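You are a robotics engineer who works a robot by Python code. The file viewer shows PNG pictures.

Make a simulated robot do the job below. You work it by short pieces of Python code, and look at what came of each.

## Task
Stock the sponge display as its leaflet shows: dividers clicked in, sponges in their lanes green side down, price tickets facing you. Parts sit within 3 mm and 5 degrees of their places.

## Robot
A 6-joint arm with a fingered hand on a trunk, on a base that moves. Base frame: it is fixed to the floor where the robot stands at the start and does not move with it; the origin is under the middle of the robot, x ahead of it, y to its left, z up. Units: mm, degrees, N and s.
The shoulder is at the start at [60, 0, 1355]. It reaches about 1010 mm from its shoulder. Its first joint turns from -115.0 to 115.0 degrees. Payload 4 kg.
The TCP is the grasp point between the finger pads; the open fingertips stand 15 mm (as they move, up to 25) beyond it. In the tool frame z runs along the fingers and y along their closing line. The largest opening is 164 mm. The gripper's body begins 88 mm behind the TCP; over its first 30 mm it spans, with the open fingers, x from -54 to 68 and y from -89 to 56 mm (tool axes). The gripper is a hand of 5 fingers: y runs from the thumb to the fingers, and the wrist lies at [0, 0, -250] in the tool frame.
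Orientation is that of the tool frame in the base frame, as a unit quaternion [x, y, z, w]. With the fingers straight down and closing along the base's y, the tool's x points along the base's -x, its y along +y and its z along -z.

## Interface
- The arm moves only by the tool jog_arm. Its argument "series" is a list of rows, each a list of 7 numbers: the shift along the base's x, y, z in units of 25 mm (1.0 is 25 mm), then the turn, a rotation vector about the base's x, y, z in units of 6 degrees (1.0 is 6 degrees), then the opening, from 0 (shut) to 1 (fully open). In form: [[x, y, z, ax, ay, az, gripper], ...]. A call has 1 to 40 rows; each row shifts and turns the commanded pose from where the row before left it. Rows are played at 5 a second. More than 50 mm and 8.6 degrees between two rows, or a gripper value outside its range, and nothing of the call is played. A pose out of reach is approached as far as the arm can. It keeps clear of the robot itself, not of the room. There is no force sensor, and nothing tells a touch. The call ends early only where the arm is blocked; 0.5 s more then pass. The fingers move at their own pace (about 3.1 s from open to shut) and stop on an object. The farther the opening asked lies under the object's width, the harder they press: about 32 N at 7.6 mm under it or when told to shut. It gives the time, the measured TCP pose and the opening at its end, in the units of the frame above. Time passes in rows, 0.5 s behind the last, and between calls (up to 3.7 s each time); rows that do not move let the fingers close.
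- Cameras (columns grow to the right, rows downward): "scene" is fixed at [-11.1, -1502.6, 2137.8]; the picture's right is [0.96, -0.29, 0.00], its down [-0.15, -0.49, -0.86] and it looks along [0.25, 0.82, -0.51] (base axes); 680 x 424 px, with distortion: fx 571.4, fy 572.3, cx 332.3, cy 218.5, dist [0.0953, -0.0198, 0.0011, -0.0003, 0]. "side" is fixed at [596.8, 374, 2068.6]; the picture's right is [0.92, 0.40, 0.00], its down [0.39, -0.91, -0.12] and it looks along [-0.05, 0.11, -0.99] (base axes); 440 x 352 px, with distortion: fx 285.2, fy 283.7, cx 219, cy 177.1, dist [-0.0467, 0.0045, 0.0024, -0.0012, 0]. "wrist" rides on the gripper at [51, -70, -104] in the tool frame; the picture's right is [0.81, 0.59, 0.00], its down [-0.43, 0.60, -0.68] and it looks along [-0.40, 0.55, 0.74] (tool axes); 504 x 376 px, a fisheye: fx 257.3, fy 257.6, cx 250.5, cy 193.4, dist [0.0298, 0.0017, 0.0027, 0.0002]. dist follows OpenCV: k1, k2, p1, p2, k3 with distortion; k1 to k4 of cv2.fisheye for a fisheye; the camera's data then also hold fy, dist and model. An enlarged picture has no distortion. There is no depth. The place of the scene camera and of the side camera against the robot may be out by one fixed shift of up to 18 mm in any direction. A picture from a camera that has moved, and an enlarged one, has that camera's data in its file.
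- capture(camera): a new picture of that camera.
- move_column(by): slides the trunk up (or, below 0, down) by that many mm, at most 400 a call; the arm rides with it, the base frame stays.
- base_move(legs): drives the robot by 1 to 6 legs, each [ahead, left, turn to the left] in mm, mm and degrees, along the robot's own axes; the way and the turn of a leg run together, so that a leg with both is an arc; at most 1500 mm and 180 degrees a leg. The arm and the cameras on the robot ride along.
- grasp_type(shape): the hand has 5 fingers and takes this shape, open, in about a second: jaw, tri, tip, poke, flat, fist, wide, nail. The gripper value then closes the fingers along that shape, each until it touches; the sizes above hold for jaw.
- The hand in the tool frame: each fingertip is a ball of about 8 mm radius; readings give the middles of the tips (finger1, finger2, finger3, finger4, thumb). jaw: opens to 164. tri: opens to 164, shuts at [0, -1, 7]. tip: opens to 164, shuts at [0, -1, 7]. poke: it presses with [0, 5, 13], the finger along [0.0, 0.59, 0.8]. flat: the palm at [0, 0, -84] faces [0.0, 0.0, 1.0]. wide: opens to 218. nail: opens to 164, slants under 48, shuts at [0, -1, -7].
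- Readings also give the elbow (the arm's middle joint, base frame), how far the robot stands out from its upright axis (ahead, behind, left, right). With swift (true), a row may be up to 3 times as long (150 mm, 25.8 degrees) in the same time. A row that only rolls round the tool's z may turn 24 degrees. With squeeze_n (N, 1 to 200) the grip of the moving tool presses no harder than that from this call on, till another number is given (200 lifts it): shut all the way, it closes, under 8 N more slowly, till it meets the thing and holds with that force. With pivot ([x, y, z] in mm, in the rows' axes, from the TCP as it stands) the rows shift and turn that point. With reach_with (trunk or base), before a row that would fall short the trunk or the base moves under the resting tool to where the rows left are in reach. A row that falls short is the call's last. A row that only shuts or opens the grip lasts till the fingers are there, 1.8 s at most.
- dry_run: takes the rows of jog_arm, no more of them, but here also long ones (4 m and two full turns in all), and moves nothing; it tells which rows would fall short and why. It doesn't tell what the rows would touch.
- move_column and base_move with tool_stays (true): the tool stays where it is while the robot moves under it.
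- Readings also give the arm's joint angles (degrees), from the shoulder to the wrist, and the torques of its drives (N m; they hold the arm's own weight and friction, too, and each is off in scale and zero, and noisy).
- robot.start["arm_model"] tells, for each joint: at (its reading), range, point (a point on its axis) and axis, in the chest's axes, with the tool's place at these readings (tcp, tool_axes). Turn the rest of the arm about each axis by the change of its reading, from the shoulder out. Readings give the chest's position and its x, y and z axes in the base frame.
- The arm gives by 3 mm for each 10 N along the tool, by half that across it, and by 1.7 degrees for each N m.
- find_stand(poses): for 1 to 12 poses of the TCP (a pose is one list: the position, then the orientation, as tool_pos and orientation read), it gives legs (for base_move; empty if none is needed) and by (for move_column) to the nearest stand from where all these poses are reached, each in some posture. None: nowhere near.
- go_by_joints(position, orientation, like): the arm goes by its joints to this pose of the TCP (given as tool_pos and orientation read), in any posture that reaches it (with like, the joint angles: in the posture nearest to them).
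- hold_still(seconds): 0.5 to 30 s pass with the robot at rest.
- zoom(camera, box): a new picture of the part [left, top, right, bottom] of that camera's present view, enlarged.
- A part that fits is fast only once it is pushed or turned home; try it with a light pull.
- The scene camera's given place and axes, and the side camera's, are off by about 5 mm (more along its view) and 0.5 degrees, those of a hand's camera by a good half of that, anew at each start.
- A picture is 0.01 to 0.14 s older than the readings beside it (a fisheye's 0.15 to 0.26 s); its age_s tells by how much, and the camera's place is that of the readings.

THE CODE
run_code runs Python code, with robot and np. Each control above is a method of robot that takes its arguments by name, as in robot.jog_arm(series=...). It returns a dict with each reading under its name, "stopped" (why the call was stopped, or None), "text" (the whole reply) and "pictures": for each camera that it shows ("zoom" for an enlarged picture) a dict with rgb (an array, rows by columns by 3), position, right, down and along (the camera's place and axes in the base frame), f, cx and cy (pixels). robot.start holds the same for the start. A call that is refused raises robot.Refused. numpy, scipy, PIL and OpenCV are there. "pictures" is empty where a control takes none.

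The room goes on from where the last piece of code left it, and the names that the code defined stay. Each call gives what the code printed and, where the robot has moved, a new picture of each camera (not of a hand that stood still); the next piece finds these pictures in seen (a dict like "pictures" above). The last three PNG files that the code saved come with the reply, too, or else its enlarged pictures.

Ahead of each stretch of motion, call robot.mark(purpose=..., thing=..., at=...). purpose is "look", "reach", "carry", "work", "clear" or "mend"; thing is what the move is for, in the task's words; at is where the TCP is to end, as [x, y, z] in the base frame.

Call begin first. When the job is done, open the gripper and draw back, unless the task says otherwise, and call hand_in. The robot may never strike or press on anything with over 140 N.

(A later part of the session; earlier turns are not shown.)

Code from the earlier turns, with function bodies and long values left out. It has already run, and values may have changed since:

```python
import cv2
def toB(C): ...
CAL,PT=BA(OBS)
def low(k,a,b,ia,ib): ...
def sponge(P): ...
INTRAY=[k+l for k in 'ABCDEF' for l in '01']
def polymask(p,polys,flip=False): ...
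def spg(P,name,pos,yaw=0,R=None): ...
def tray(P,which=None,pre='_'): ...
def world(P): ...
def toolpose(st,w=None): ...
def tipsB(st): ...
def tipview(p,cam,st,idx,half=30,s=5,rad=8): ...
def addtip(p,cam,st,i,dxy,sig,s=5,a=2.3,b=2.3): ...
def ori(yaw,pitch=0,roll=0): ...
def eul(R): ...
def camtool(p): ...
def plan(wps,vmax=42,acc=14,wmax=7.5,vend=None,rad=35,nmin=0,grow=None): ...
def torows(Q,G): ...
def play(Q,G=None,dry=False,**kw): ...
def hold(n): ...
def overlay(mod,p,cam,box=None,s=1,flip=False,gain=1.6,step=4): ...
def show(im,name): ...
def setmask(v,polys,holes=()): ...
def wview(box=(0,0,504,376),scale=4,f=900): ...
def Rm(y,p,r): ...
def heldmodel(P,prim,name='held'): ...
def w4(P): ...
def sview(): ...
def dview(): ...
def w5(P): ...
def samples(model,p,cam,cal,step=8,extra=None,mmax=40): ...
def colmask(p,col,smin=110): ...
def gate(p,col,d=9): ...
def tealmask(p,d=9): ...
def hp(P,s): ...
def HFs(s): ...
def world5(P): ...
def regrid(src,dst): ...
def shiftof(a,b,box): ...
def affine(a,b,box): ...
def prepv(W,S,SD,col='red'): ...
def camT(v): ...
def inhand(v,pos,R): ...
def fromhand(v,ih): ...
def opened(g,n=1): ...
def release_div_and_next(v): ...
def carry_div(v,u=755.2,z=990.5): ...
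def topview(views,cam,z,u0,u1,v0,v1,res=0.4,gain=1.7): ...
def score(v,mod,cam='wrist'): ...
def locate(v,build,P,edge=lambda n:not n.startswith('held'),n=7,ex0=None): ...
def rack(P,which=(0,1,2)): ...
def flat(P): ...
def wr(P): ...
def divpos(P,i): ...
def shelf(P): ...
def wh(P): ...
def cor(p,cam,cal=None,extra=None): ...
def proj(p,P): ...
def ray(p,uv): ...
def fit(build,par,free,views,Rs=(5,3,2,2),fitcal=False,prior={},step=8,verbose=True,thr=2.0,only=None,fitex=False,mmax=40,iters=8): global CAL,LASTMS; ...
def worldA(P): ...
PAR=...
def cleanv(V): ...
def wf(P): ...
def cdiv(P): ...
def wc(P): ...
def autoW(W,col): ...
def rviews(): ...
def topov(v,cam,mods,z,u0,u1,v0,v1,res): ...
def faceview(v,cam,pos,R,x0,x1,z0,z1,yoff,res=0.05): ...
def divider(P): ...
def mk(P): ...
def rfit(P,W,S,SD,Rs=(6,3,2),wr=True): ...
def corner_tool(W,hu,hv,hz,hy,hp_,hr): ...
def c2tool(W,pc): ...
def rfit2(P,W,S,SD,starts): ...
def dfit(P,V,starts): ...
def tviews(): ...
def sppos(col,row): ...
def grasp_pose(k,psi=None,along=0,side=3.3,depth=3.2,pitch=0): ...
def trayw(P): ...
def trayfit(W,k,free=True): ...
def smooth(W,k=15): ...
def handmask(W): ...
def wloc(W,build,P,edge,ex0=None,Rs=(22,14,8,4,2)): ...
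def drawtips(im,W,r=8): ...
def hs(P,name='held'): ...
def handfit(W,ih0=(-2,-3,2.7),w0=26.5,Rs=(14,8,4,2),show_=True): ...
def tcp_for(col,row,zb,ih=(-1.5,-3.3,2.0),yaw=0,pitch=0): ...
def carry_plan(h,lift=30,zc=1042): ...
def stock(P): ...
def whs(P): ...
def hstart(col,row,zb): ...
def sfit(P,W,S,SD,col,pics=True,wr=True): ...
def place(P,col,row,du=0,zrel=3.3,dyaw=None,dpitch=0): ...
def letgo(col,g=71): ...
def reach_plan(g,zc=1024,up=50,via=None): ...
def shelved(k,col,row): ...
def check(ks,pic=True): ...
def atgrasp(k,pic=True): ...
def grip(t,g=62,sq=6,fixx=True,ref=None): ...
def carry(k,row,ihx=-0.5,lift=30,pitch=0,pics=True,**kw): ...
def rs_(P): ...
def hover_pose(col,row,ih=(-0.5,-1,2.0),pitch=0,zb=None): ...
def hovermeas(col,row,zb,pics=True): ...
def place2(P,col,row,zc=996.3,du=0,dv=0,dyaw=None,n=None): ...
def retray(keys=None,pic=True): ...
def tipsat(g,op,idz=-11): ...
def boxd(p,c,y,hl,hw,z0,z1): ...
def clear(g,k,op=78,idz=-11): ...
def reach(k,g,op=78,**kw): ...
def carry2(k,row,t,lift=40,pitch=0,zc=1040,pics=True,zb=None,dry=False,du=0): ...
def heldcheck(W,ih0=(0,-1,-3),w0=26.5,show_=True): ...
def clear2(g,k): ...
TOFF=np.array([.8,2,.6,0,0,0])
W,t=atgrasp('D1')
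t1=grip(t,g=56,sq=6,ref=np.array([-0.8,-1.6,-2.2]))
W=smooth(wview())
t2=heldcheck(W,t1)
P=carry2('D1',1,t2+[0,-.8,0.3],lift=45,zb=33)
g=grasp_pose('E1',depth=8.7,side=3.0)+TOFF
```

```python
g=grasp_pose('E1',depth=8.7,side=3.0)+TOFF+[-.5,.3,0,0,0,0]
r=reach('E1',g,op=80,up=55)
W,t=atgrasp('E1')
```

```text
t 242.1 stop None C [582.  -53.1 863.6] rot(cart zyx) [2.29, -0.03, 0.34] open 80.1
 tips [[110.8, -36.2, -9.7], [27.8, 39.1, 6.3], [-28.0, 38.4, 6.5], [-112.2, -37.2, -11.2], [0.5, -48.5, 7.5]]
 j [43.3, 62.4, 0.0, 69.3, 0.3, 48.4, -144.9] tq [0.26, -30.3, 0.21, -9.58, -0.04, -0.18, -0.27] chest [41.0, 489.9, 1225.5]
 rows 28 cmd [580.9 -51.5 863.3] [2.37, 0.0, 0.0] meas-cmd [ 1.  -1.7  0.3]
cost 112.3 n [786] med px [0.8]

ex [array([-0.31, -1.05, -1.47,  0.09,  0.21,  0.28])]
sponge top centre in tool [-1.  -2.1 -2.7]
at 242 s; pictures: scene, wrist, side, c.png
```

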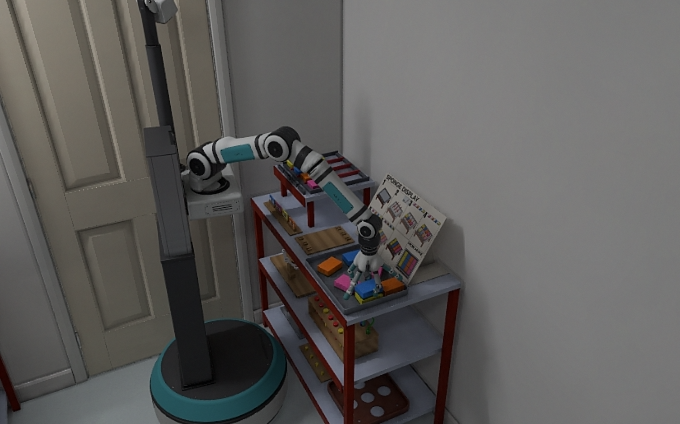

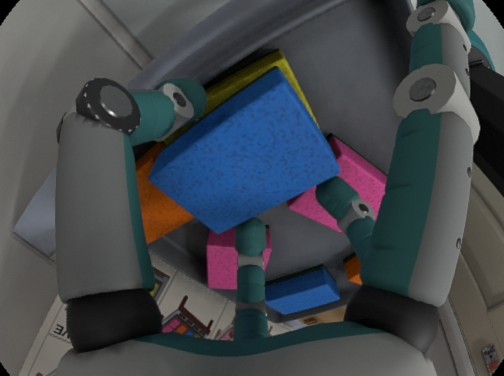

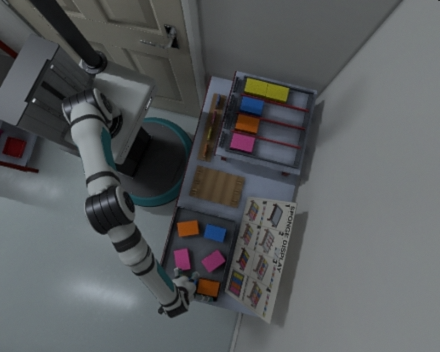

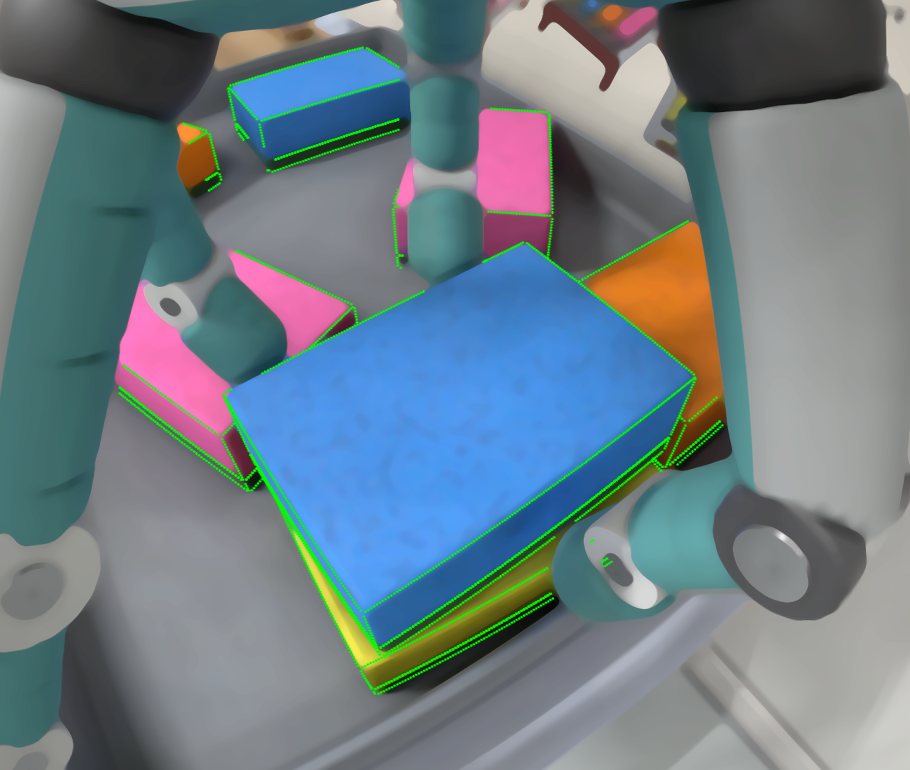

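```python
W_E1=W
def shut(g=56,sq=6):
    return play(hold(1),g/164,squeeze_n=sq)
r=shut()
W=smooth(wview()); t2=heldcheck(W,t)
```

```text
t 243.4 stop None C [581.8 -53.2 863.6] rot(cart zyx) [2.29, -0.03, 0.34] open 59.5
 tips [[104.5, -34.0, -2.7], [21.7, 30.3, 6.5], [-22.9, 30.4, 6.5], [-106.2, -34.4, -4.9], [0.5, -37.0, 6.3]]
 j [43.3, 62.4, 0.0, 69.3, 0.3, 48.4, -144.9] tq [0.27, -29.67, 0.19, -9.7, 0.07, -0.12, -0.39] chest [41.0, 489.8, 1225.5]
 rows 1 cmd [580.9 -51.5 863.3] [2.37, 0.0, 0.0] meas-cmd [ 0.9 -1.8  0.3]
in hand: top centre [0.0, -0.9, -3.5] yaw 0.4 width 53.7
at 243 s; pictures: scene, wrist, side, c.png
```

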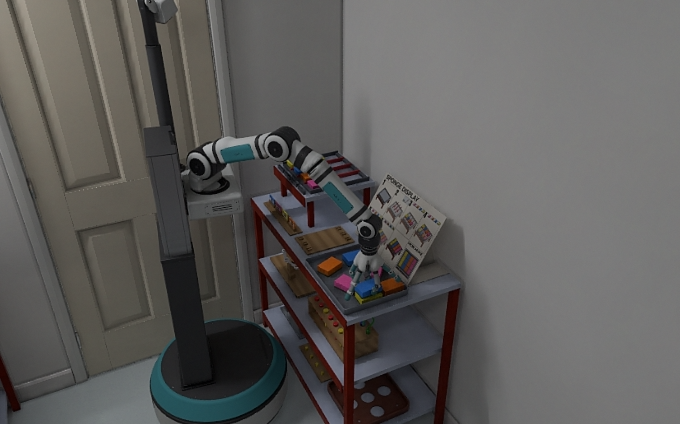

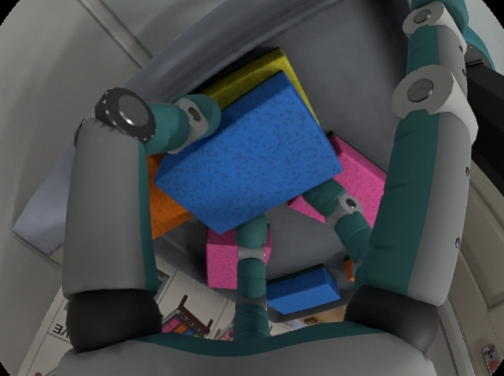

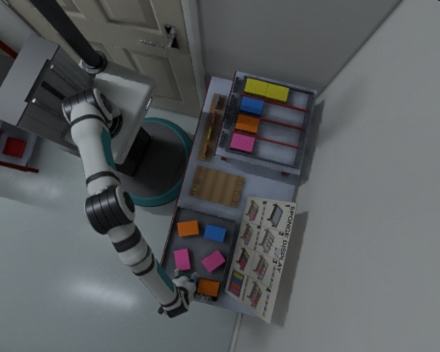

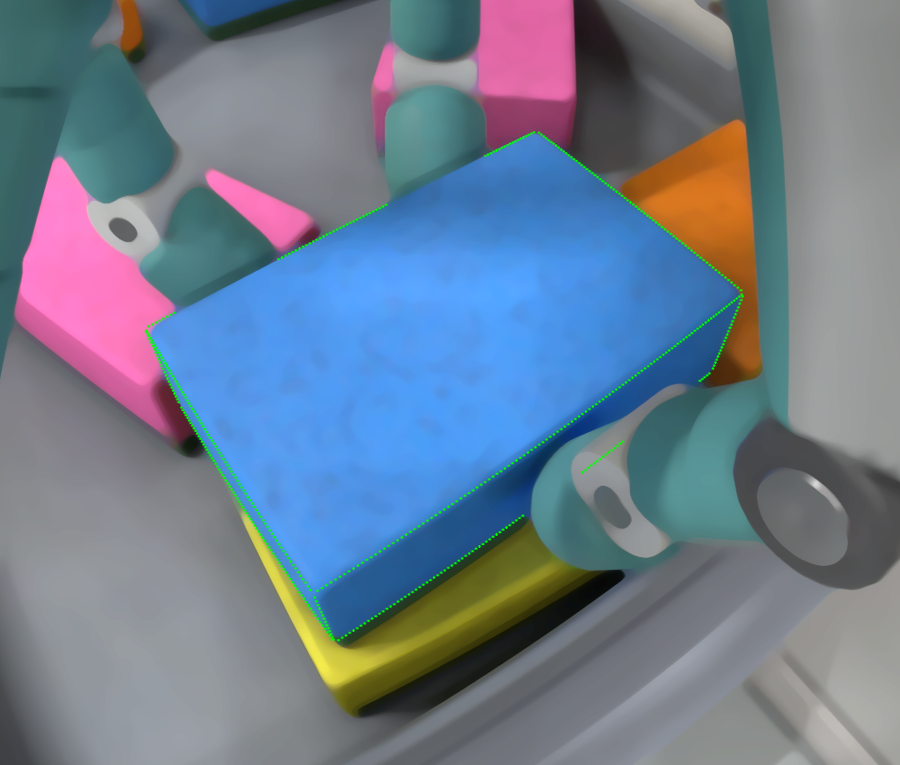

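```python
P=carry2('E1',1,t2+[0,-.8,0.3],lift=42,zb=33)
```

```text
t 250.7 stop None C [ 753.7  701.5 1019.7] rot(cart zyx) [0.1, -0.02, 0.23] open 54.3
 tips [[110.1, -35.5, -7.7], [21.3, 28.5, 6.6], [-20.1, 28.3, 7.2], [-110.0, -35.7, -8.1], [0.7, -35.7, 6.7]]
 j [-30.9, 41.1, 0.0, 82.8, 0.3, 55.8, -68.4] tq [-0.21, -26.47, 0.25, -10.11, 0.07, -0.11, -0.38] chest [41.5, 492.7, 1225.0]
 rows 31 cmd [ 754.3  704.6 1020.4] [0.15, 0.0, 0.0] meas-cmd [-0.6 -3.  -0.7]
cost 28.7 n [159, 142] med px [0.17, 0.32]
hu_=754.40(0.19), hv_=700.58(0.43), hz_=1023.86(0.24), hy_=0.17(0.29), hp_=-0.89(0.32), hr_=0.04(0.48), hW=25.95(0.31)
cost 60.1 n [517] med px [0.82]

ex [array([ 0.82,  1.02,  0.51,  0.02, -0.18, -0.21])]
cost 139.1 n [1132, 161, 148] med px [0.58, 0.28, 0.32]
hu_=754.20(0.08), hv_=701.14(0.19), hz_=1023.84(0.10), hy_=-0.03(0.09), hp_=-1.53(0.15), hr_=-0.28(0.24), hW=26.35(0.15)
ex [array([ 0.29,  1.22,  0.57,  0.05, -0.09, -0.16])]
target [755.7 702.4 961.3]
in hand: top centre [-0.2, -1.3, -3.6] yaw 0.2 width 51.5
at 251 s; pictures: scene, wrist, side, a.png, c.png
```

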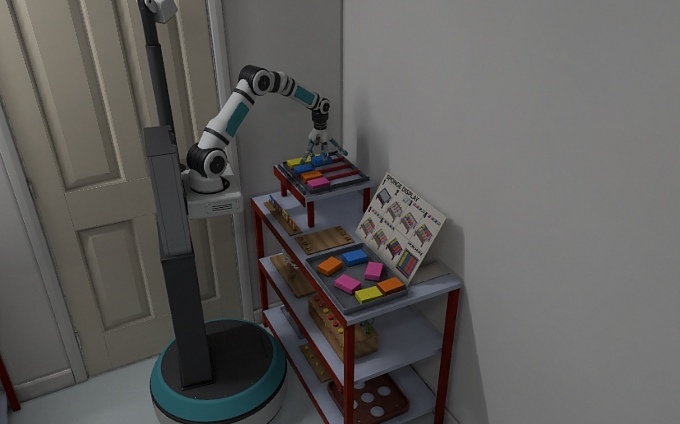

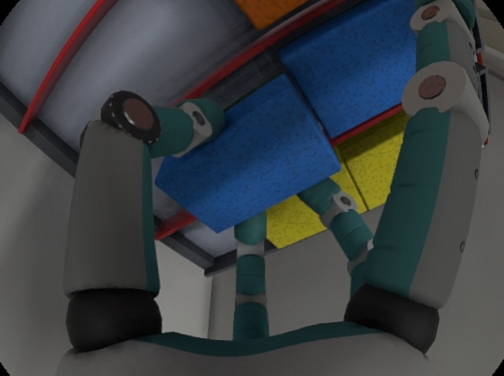

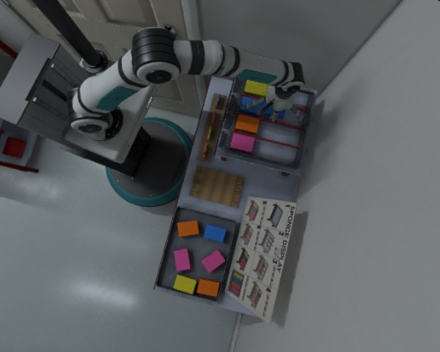

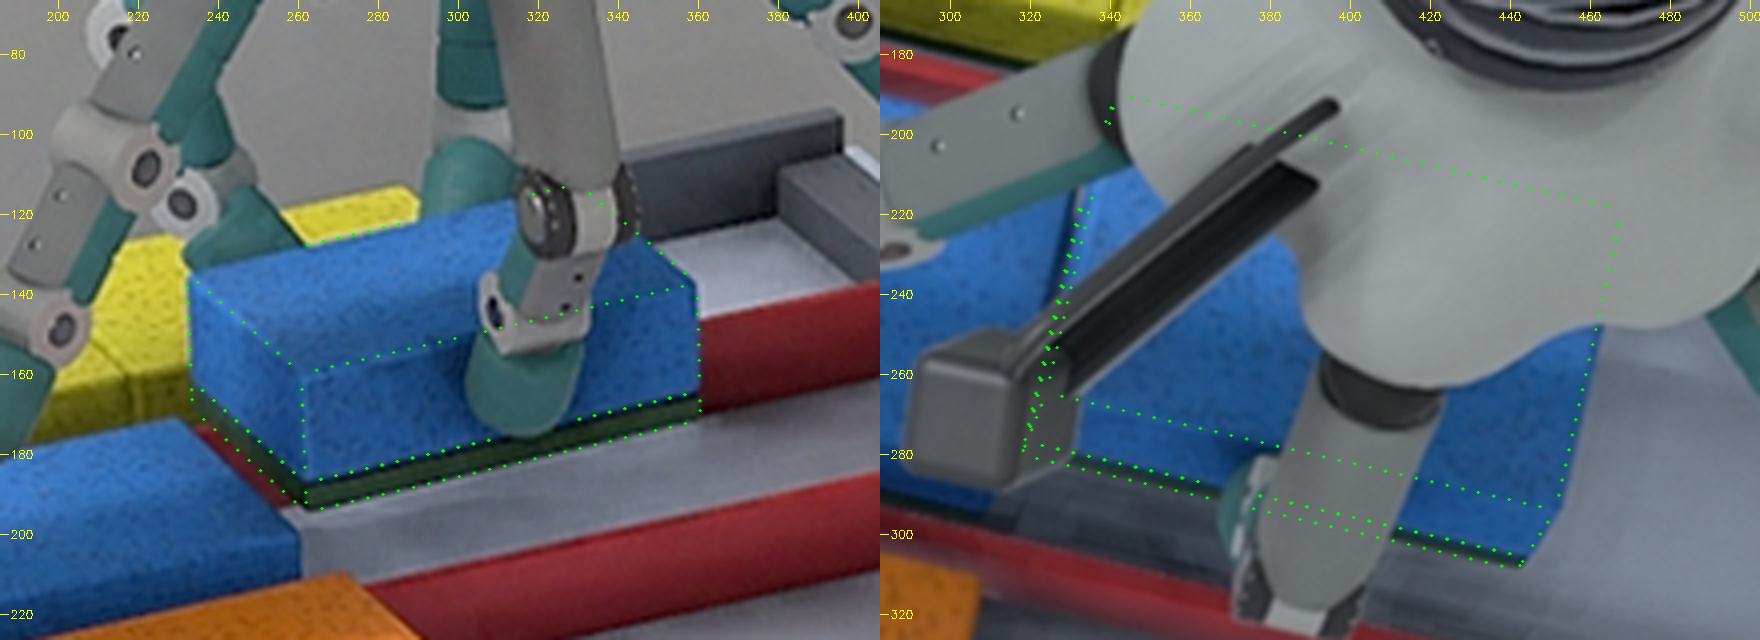

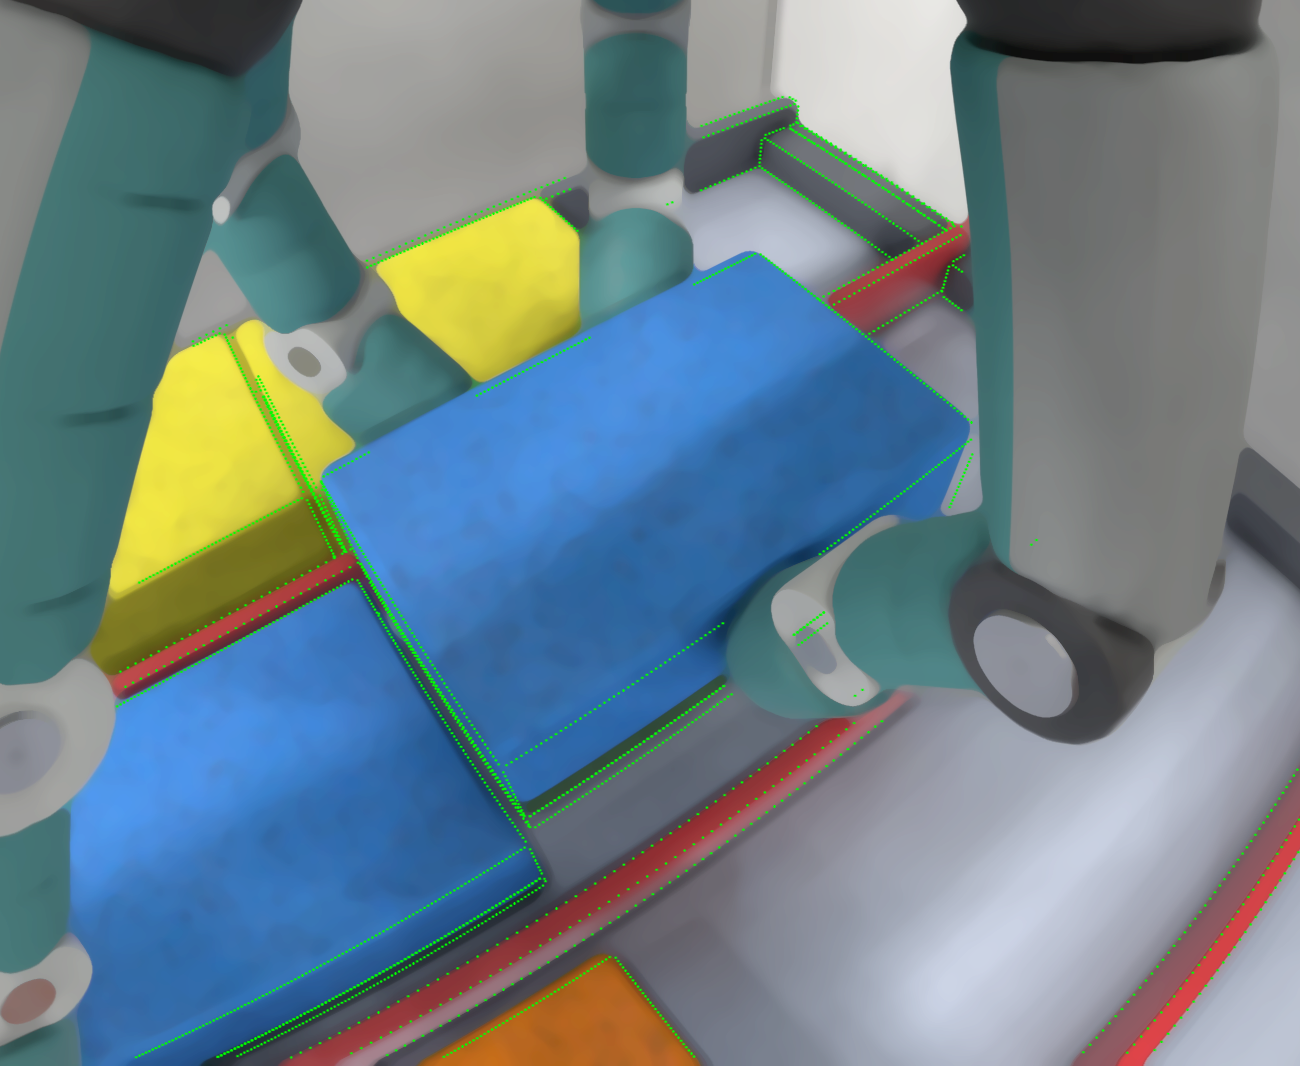

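```python
r=place2(P,'blue',1,du=-0.2,dv=-0.2,zc=996.4)
r=letgo('blue')
shelved('E1','blue',1)
S,SD=check(['E1','D1','A1'])
S,SD=retray(pic=False); show(overlay(tray(PAR),SD,'side',None,1.5),'a.png')
g=grasp_pose('A0',depth=8.7,side=3.0)+TOFF; print(g); clear2(g,'A0')
g=grasp_pose('C0',depth=8.7,side=3.0)+TOFF; print(g); clear2(g,'C0')
```

```text
correction [  0.8   1.6 -24. ] -0.34 drop 9.6
t 252.2 stop None C [754.  704.3 995.8] rot(cart zyx) [-0.35, -0.02, 0.23] open 54.3
 tips [[110.1, -35.5, -7.7], [21.3, 28.5, 6.6], [-20.1, 28.3, 7.2], [-110.0, -35.7, -8.1], [0.7, -35.7, 6.7]]
 j [-31.1, 43.4, 0.0, 82.7, 0.3, 53.7, -67.7] tq [0.08, -26.88, 0.08, -10.29, 0.03, -0.12, -0.32] chest [41.5, 492.8, 1224.9]
 rows 6 cmd [755.1 706.1 996.4] [-0.19, 0.0, 0.0] meas-cmd [-1.  -1.8 -0.6]
t 253.6 stop None C [754.1 704.3 996.2] rot(cart zyx) [-0.35, -0.02, 0.23] open 70.2
 tips [[112.1, -35.8, -10.3], [25.2, 35.3, 7.1], [-25.3, 34.2, 7.0], [-112.0, -37.3, -10.6], [-0.2, -43.9, 7.5]]
 j [-31.1, 43.4, 0.0, 82.7, 0.3, 53.7, -67.7] tq [-0.06, -26.51, 0.23, -10.15, 0.09, -0.07, -0.35] chest [41.5, 492.8, 1225.0]
 rows 1 cmd [755.1 706.1 996.4] [-0.19, 0.0, 0.0] meas-cmd [-0.9 -1.8 -0.2]
E1 ('blue', 1) du -0.4 dv 1.2 dyaw -0.1
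D1 ('yellow', 1) du 0.4 dv 1.8 dyaw 1.2
A1 ('blue', 0) du -0.8 dv -0.3 dyaw -0.8
A0 orange [533.5, 165.5, 21.8] d [-0.0, -0.0, 0.0]
B0 blue [648.8, 173.3, -1.6] d [0.0, 0.0, 0.0]
C0 pink [542.4, 33.4, 113.6] d [0.0, -0.1, -0.0]
D0 pink [670.7, 58.9, 49.5] d [0.8, 0.9, -0.0]
E0 yellow [578.8, -60.7, -4.1] d [-0.0, 0.7, 0.0]
F0 orange [675.9, -51.3, 2.0] d [-0.4, -0.0, 0.0]
[533.1 170.3 834.3  21.8   0.    0. ]
   thumb [550. 125. 827.] [('A0', 7.4), ('C0', 33.4), ('B0', 52.2)]
   f+ [492. 193. 827.] [('A0', 4.5), ('wu-', 23.4), ('wv+', 34.7)]
   f- [544. 214. 827.] [('A0', 4.5), ('wv+', 14.1), ('B0', 56.7)]
   idle+ [442.  93. 845.] [('wu-', 11.8), ('C0', 58.9), ('A0', 62.7)]
   idle- [650. 176. 845.] [('B0', 0.8), ('wv+', 52.8), ('A0', 62.7)]
   crept [449.  99. 835.] [('A0', 53.1), ('C0', 55.0)]
   crept [639. 175. 835.] [('B0', -8.8), ('A0', 52.1)]
[545.9  36.6 834.3 -66.4   0.    0. ]
   thumb [502.  16. 827.] [('C0', 7.4), ('wu-', 33.0), ('E0', 50.2)]
   f+ [569.  75. 827.] [('C0', 4.5), ('D0', 52.6), ('A0', 60.4)]
   f- [591.  24. 827.] [('C0', 4.5), ('D0', 29.2), ('E0', 49.2)]
   idle+ [467. 123. 845.] [('wu-', 6.2), ('A0', 28.4), ('C0', 62.7)]
   idle- [557. -82. 845.] [('E0', 0.8), ('wv-', 17.0), ('C0', 62.7)]
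   crept [473. 115. 835.] [('A0', 24.8), ('C0', 53.1)]
   crept [555. -72. 835.] [('E0', -8.8), ('C0', 52.1)]
at 254 s; pictures: scene, wrist, side, b.png, a.png
```

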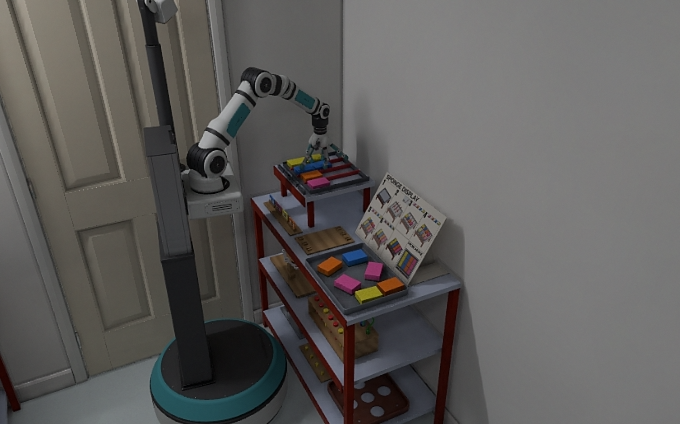

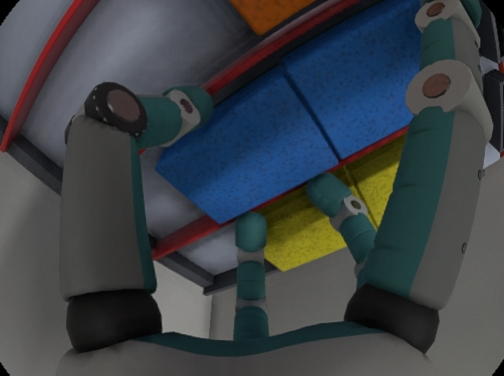

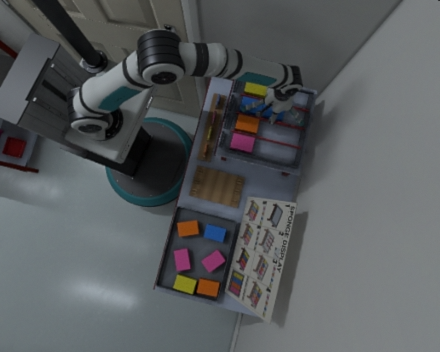

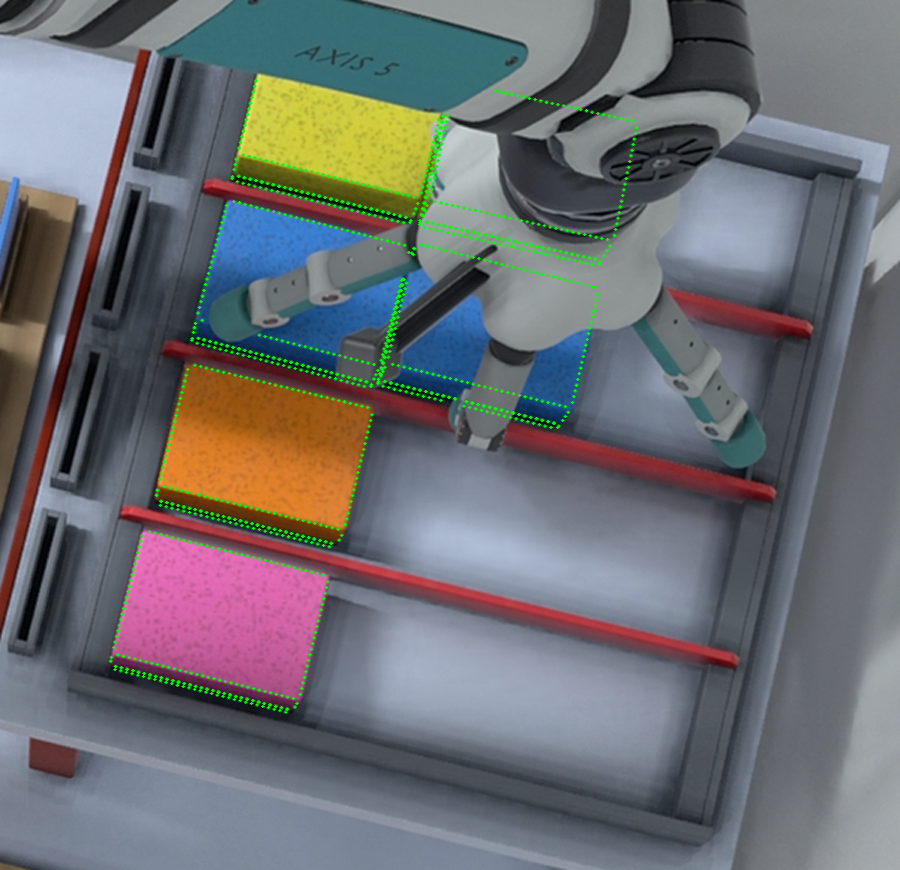

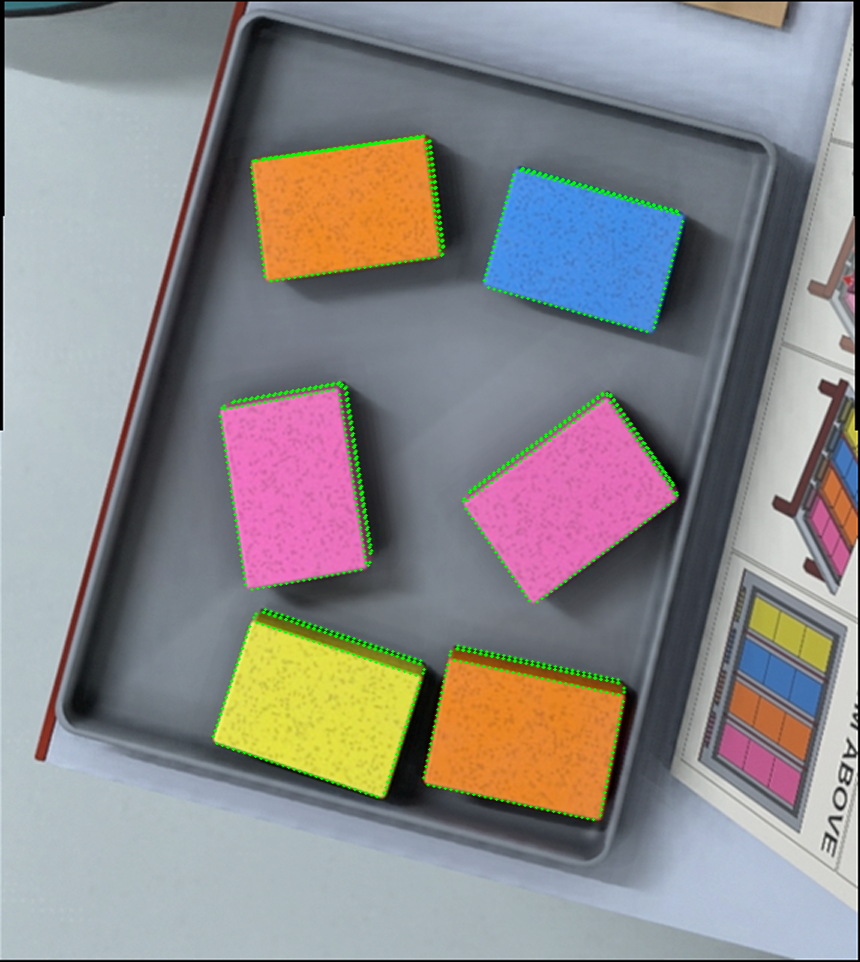

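```python
def ortho(p,cam,z,u0,u1,v0,v1,s=4,gain=2.0):
    V,U=np.meshgrid(np.arange(v1,v0,-1/s),np.arange(u1,u0,-1/s)); X=toB(np.stack([U,V,np.full_like(U,z)],-1).reshape(-1,3))
    uv=proj(cor(p,cam,CAL,p.get('ex')),X)[0].reshape(U.shape+(2,)).astype(np.float32)
    im=cv2.remap(p['rgb'],uv[...,0],uv[...,1],cv2.INTER_CUBIC); im=np.clip(255*(im*gain/255).clip(0,1)**.8,0,255).astype(np.uint8).copy()
    for v in range(int(np.ceil(v0/10))*10,int(v1),10):
        x=int((v1-v)*s); cv2.line(im,(x,0),(x,8),(255,255,0)); 
        if v%20==0: cv2.putText(im,str(v),(x-12,20),0,.38,(255,255,0))
    for u in range(int(np.ceil(u0/10))*10,int(u1),10):
        y=int((u1-u)*s); cv2.line(im,(0,y),(8,y),(255,255,0))
        if u%20==0: cv2.putText(im,str(u),(10,y+4),0,.38,(255,255,0))
    return im
show(np.hstack([ortho(p,c,830,440,750,-130,-40,4) for p,c in ((SD,'side'),(S,'scene'),(W_E1,'wrist'))]),'a.png')
show(np.vstack([ortho(p,c,830,430,750,-130,270,2.5) for p,c in ((SD,'side'),(S,'scene'))]),'b.png')
```

```text
at 254 s; pictures: a.png, b.png
```

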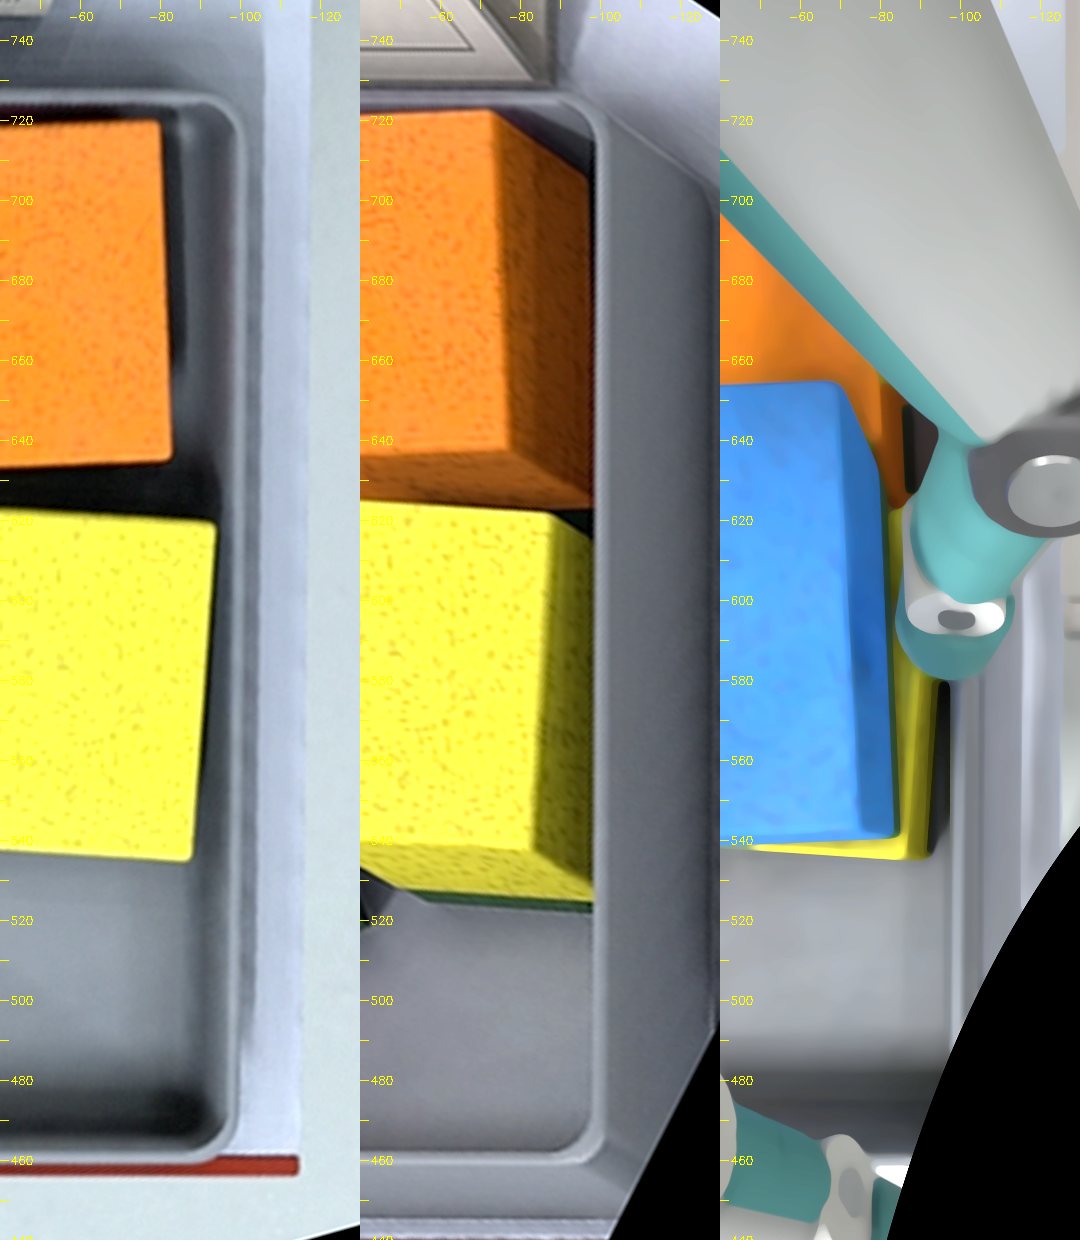

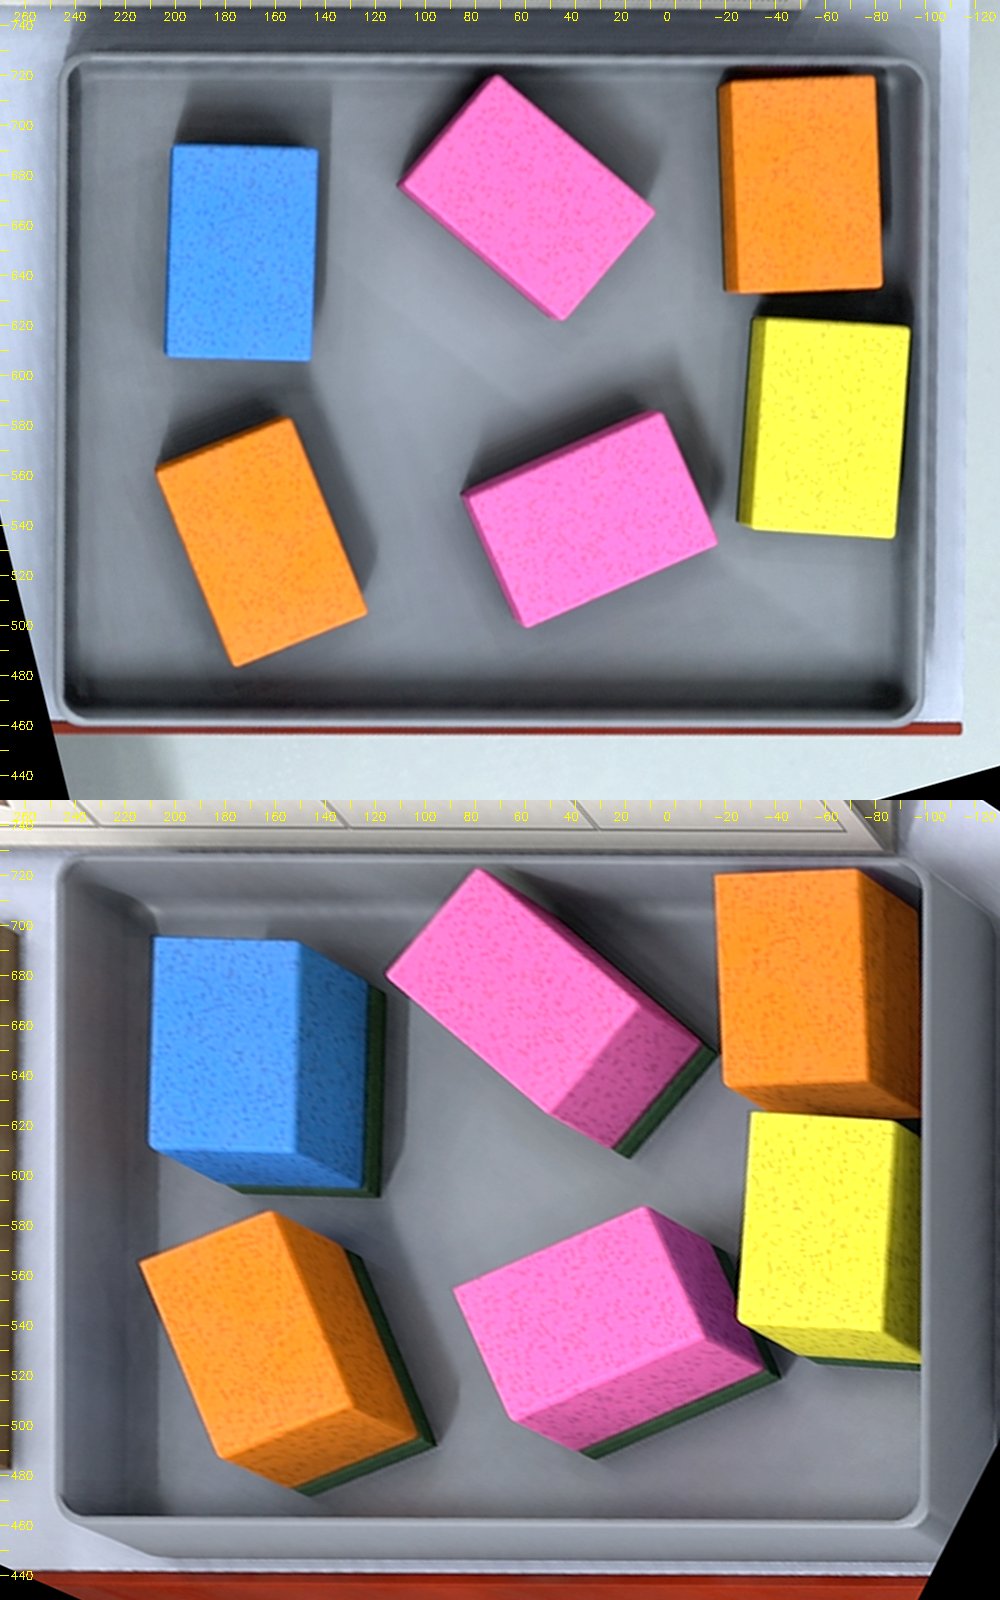

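```python
PAR.update(tu=594,ta=134.5,tv=73,tb=174.5,tt=3.5,tz=830)
PAR.update({'D1U':sppos('yellow',1)[0]-.5,'D1V':sppos('yellow',1)[1],'D1Y':-.5})
def clear2(g,k):
    clear(g,k); g0=np.array(g,float)-TOFF
    T=np.array([[103,-33.8,-1.4],[-102,-33.3,-1.4]]); tt=PAR['tt']
    for p in g0[:3]+(T*[-1,1,-1])@Rm(*g0[3:]).T:
        ds={j:boxd(p,(PAR[j+'u'],PAR[j+'v']),PAR[j+'y'],PAR['sL'],PAR['sW'],PAR['sz']+29*int(j[1]),PAR['sz']+29*(int(j[1])+1))-8 for j in INTRAY}
        q=p-[PAR['tu'],PAR['tv'],0]
        for n2,c,hl,hw in (('wu+',(PAR['ta']-tt/2,0),tt/2,PAR['tb']),('wu-',(-PAR['ta']+tt/2,0),tt/2,PAR['tb']),('wv+',(0,PAR['tb']-tt/2),PAR['ta'],tt/2),('wv-',(0,-PAR['tb']+tt/2),PAR['ta'],tt/2)):
            ds[n2]=boxd(q,c,0,hl,hw,802,PAR['tz'])-8
        print('   crept',np.round(p),[(a,round(float(b),1)) for a,b in sorted(ds.items(),key=lambda x:x[1])[:2]])
g=grasp_pose('A0',depth=8.7,side=3.2,along=-1.5,pitch=-3.5)+TOFF+[-.7,.5,0,0,0,0]; print(g); clear2(g,'A0')
Q=reach_plan(g,up=55); print(np.round(Q[8:]))
r=reach('A0',g,op=80,up=55)
W,t=atgrasp('A0')
```

```text
[531.  170.4 834.3  21.8  -3.5   0. ]
   thumb [548. 125. 827.] [('A0', 6.5), ('C0', 33.8), ('B0', 53.8)]
   f+ [491. 194. 826.] [('A0', 5.4), ('wu-', 19.7), ('wv+', 42.4)]
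   f- [542. 214. 829.] [('A0', 5.4), ('wv+', 21.8), ('B0', 58.5)]
   idle+ [439.  93. 838.] [('wu-', 13.8), ('C0', 60.6), ('A0', 64.6)]
   idle- [647. 176. 852.] [('B0', 7.6), ('A0', 61.1), ('wv+', 63.0)]
   crept [447.  99. 829.] [('wu-', 4.3), ('A0', 54.9)]
   crept [637. 175. 841.] [('B0', -2.6), ('A0', 50.0)]
[[ 647.  448. 1021.   10.   -2.    0.]
 [ 632.  412. 1014.   12.   -2.    0.]
 [ 617.  376. 1005.   13.   -2.    0.]
 [ 602.  341.  992.   15.   -2.    0.]
 [ 588.  307.  976.   16.   -3.    0.]
 [ 574.  273.  958.   18.   -3.    0.]
 [ 560.  240.  941.   19.   -3.    0.]
 [ 547.  209.  925.   20.   -3.    0.]
 [ 536.  184.  908.   21.   -3.    0.]
 [ 532.  172.  885.   22.   -3.    0.]
 [ 531.  170.  864.   22.   -4.    0.]
 [ 531.  170.  849.   22.   -4.    0.]
 [ 531.  170.  839.   22.   -4.    0.]
 [ 531.  170.  834.   22.   -4.    0.]]
t 259.0 stop None C [530.6 168.  834.7] rot(cart zyx) [21.55, -3.62, 0.19] open 79.4
 tips [[112.7, -36.2, -10.4], [27.9, 39.2, 7.4], [-28.7, 39.3, 6.9], [-112.8, -37.6, -10.7], [-0.2, -47.1, 7.2]]
 j [33.2, 44.7, 0.0, 114.5, 9.9, 19.7, -162.9] tq [-0.02, -22.92, 0.03, -5.65, 0.05, -0.21, -0.27] chest [41.2, 490.0, 1225.5]
 rows 23 cmd [531.  170.4 834.3] [21.82, -3.5, 0.0] meas-cmd [-0.4 -2.5  0.4]
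cost 79.1 n [668] med px [0.69]

ex [array([-1.86, -1.11, -0.98,  0.19,  0.1 ,  0.21])]
sponge top centre in tool [-1.8 -2.2 -0.9]
at 259 s; pictures: scene, wrist, side, c.png
```

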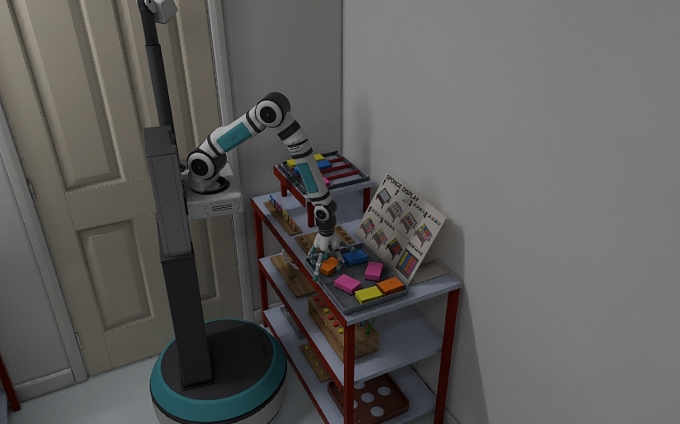

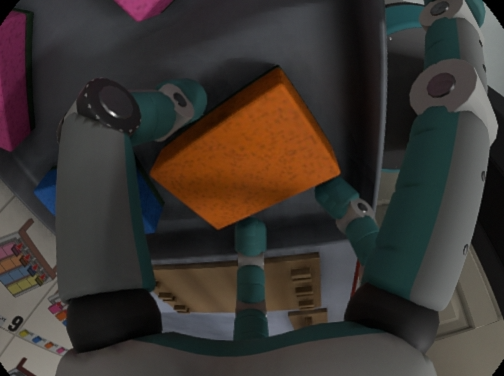

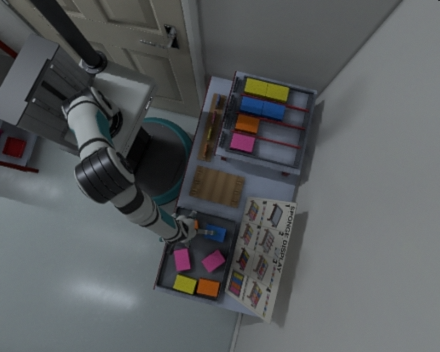

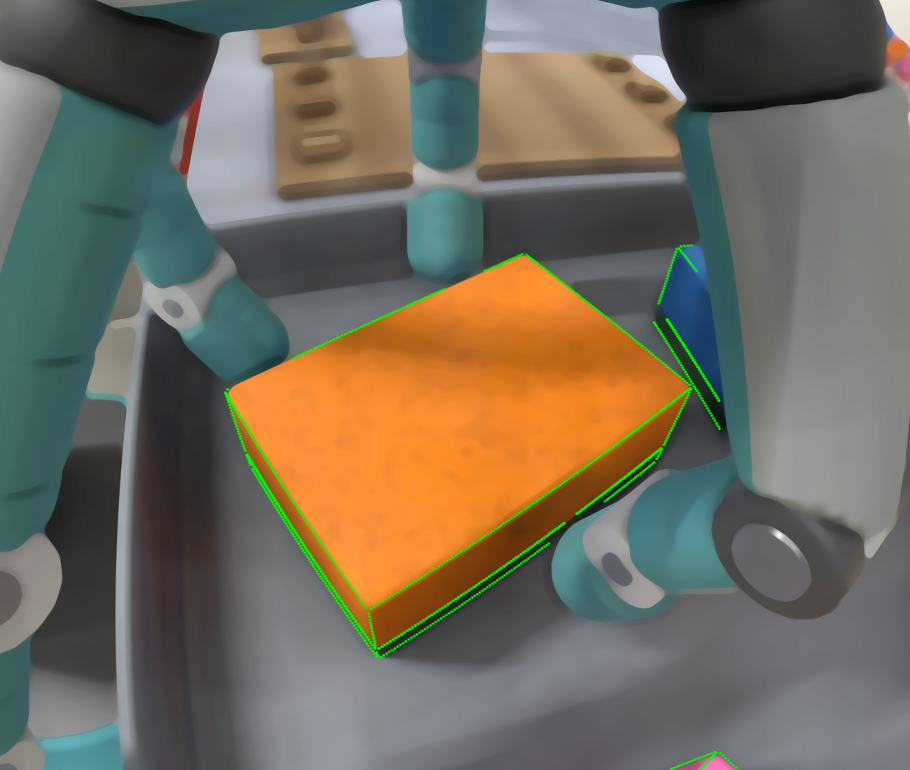

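```python
t1=grip(t,g=56,sq=6,ref=np.array([-1.8,-2.2,-2.1]))
W=smooth(wview()); t2=heldcheck(W,t1)
```

```text
t 260.7 stop None C [530.8 169.1 833.6] rot(cart zyx) [21.55, -3.51, 0.22] open 60.1
 tips [[102.8, -31.8, -2.3], [22.2, 30.8, 5.8], [-22.3, 29.6, 5.5], [-103.4, -34.3, -3.3], [0.7, -36.2, 6.4]]
 j [33.1, 44.8, 0.0, 114.4, 10.0, 19.5, -163.1] tq [0.17, -23.01, 0.15, -5.58, 0.16, -0.23, -0.44] chest [41.2, 490.0, 1225.5]
 rows 2 cmd [531.  170.5 833.1] [21.82, -3.5, 0.0] meas-cmd [-0.2 -1.3  0.5]
in hand: top centre [-0.7, -0.5, -3.5] yaw -0.7 width 52.6
at 261 s; pictures: scene, wrist, side, c.png
```

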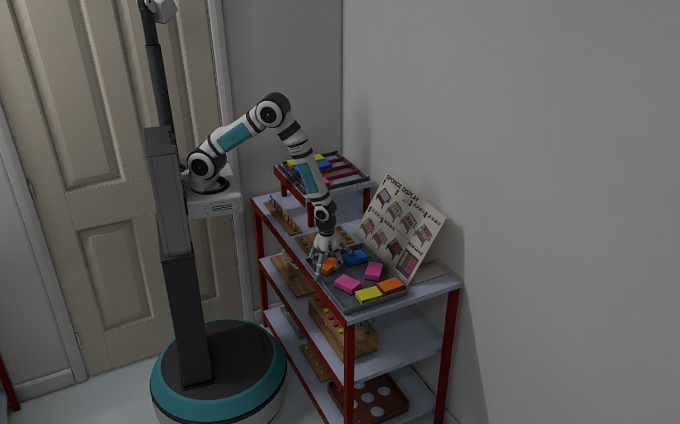

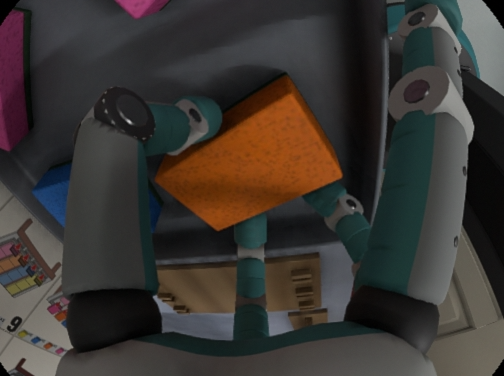

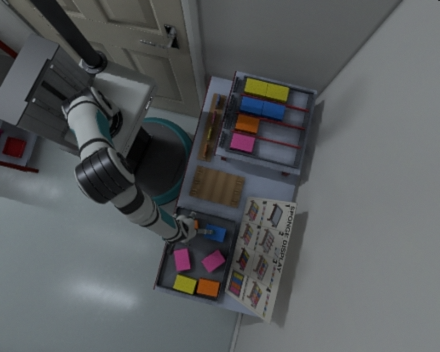

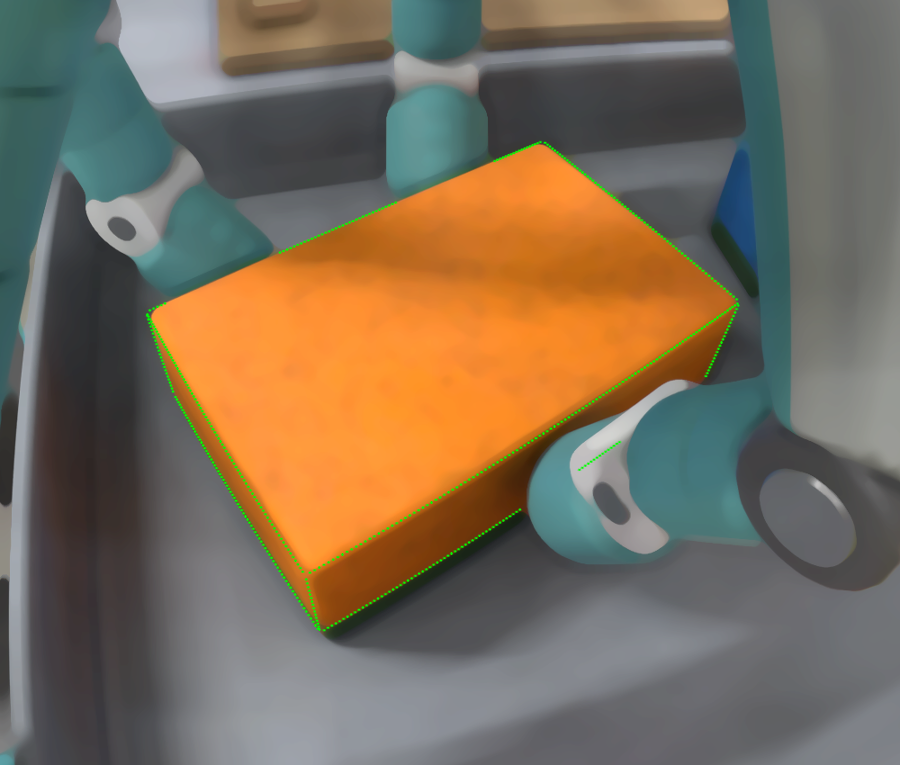

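```python
P=carry2('A0',1,t2+[0,-.8,0.3],lift=62,zb=34,pitch=-2)
```

```text
t 266.5 stop None C [ 752.8  623.3 1022.1] rot(cart zyx) [-0.01, -2.07, 0.06] open 54.1
 tips [[107.7, -35.4, -6.4], [20.8, 27.6, 6.7], [-20.1, 28.5, 7.3], [-107.6, -34.8, -6.5], [0.6, -34.3, 6.3]]
 j [-24.1, 36.3, 0.0, 91.0, -0.4, 50.6, -74.7] tq [0.64, -24.77, -0.03, -10.32, 0.13, -0.03, -0.36] chest [41.1, 493.2, 1225.2]
 rows 25 cmd [ 753.3  625.7 1021.5] [0.15, -2.0, 0.0] meas-cmd [-0.5 -2.4  0.6]
cost 33.4 n [100, 130] med px [0.98, 0.18]
hu_=754.52(0.22), hv_=620.69(0.40), hz_=1022.78(0.40), hy_=-0.76(0.30), hp_=-0.56(0.50), hr_=0.73(0.63), hW=26.72(0.29)
cost 79.9 n [617] med px [0.7]

ex [array([ 1.47, -0.63, -1.16, -0.1 , -0.05, -0.05])]
cost 224.7 n [1240, 106, 106] med px [0.82, 0.89, 0.97]
hu_=753.24(0.09), hv_=622.35(0.29), hz_=1020.19(0.32), hy_=-2.98(0.11), hp_=-3.85(0.14), hr_=0.59(0.34), hW=27.13(0.15)
ex [array([ 1.45, -0.56, -1.15, -0.08, -0.05, -0.06])]
target [755.4 623.9 961.3]
in hand: top centre [-0.0, -0.9, 1.0] yaw -0.1 width 53.3
at 267 s; pictures: scene, wrist, side, a.png, c.png
```

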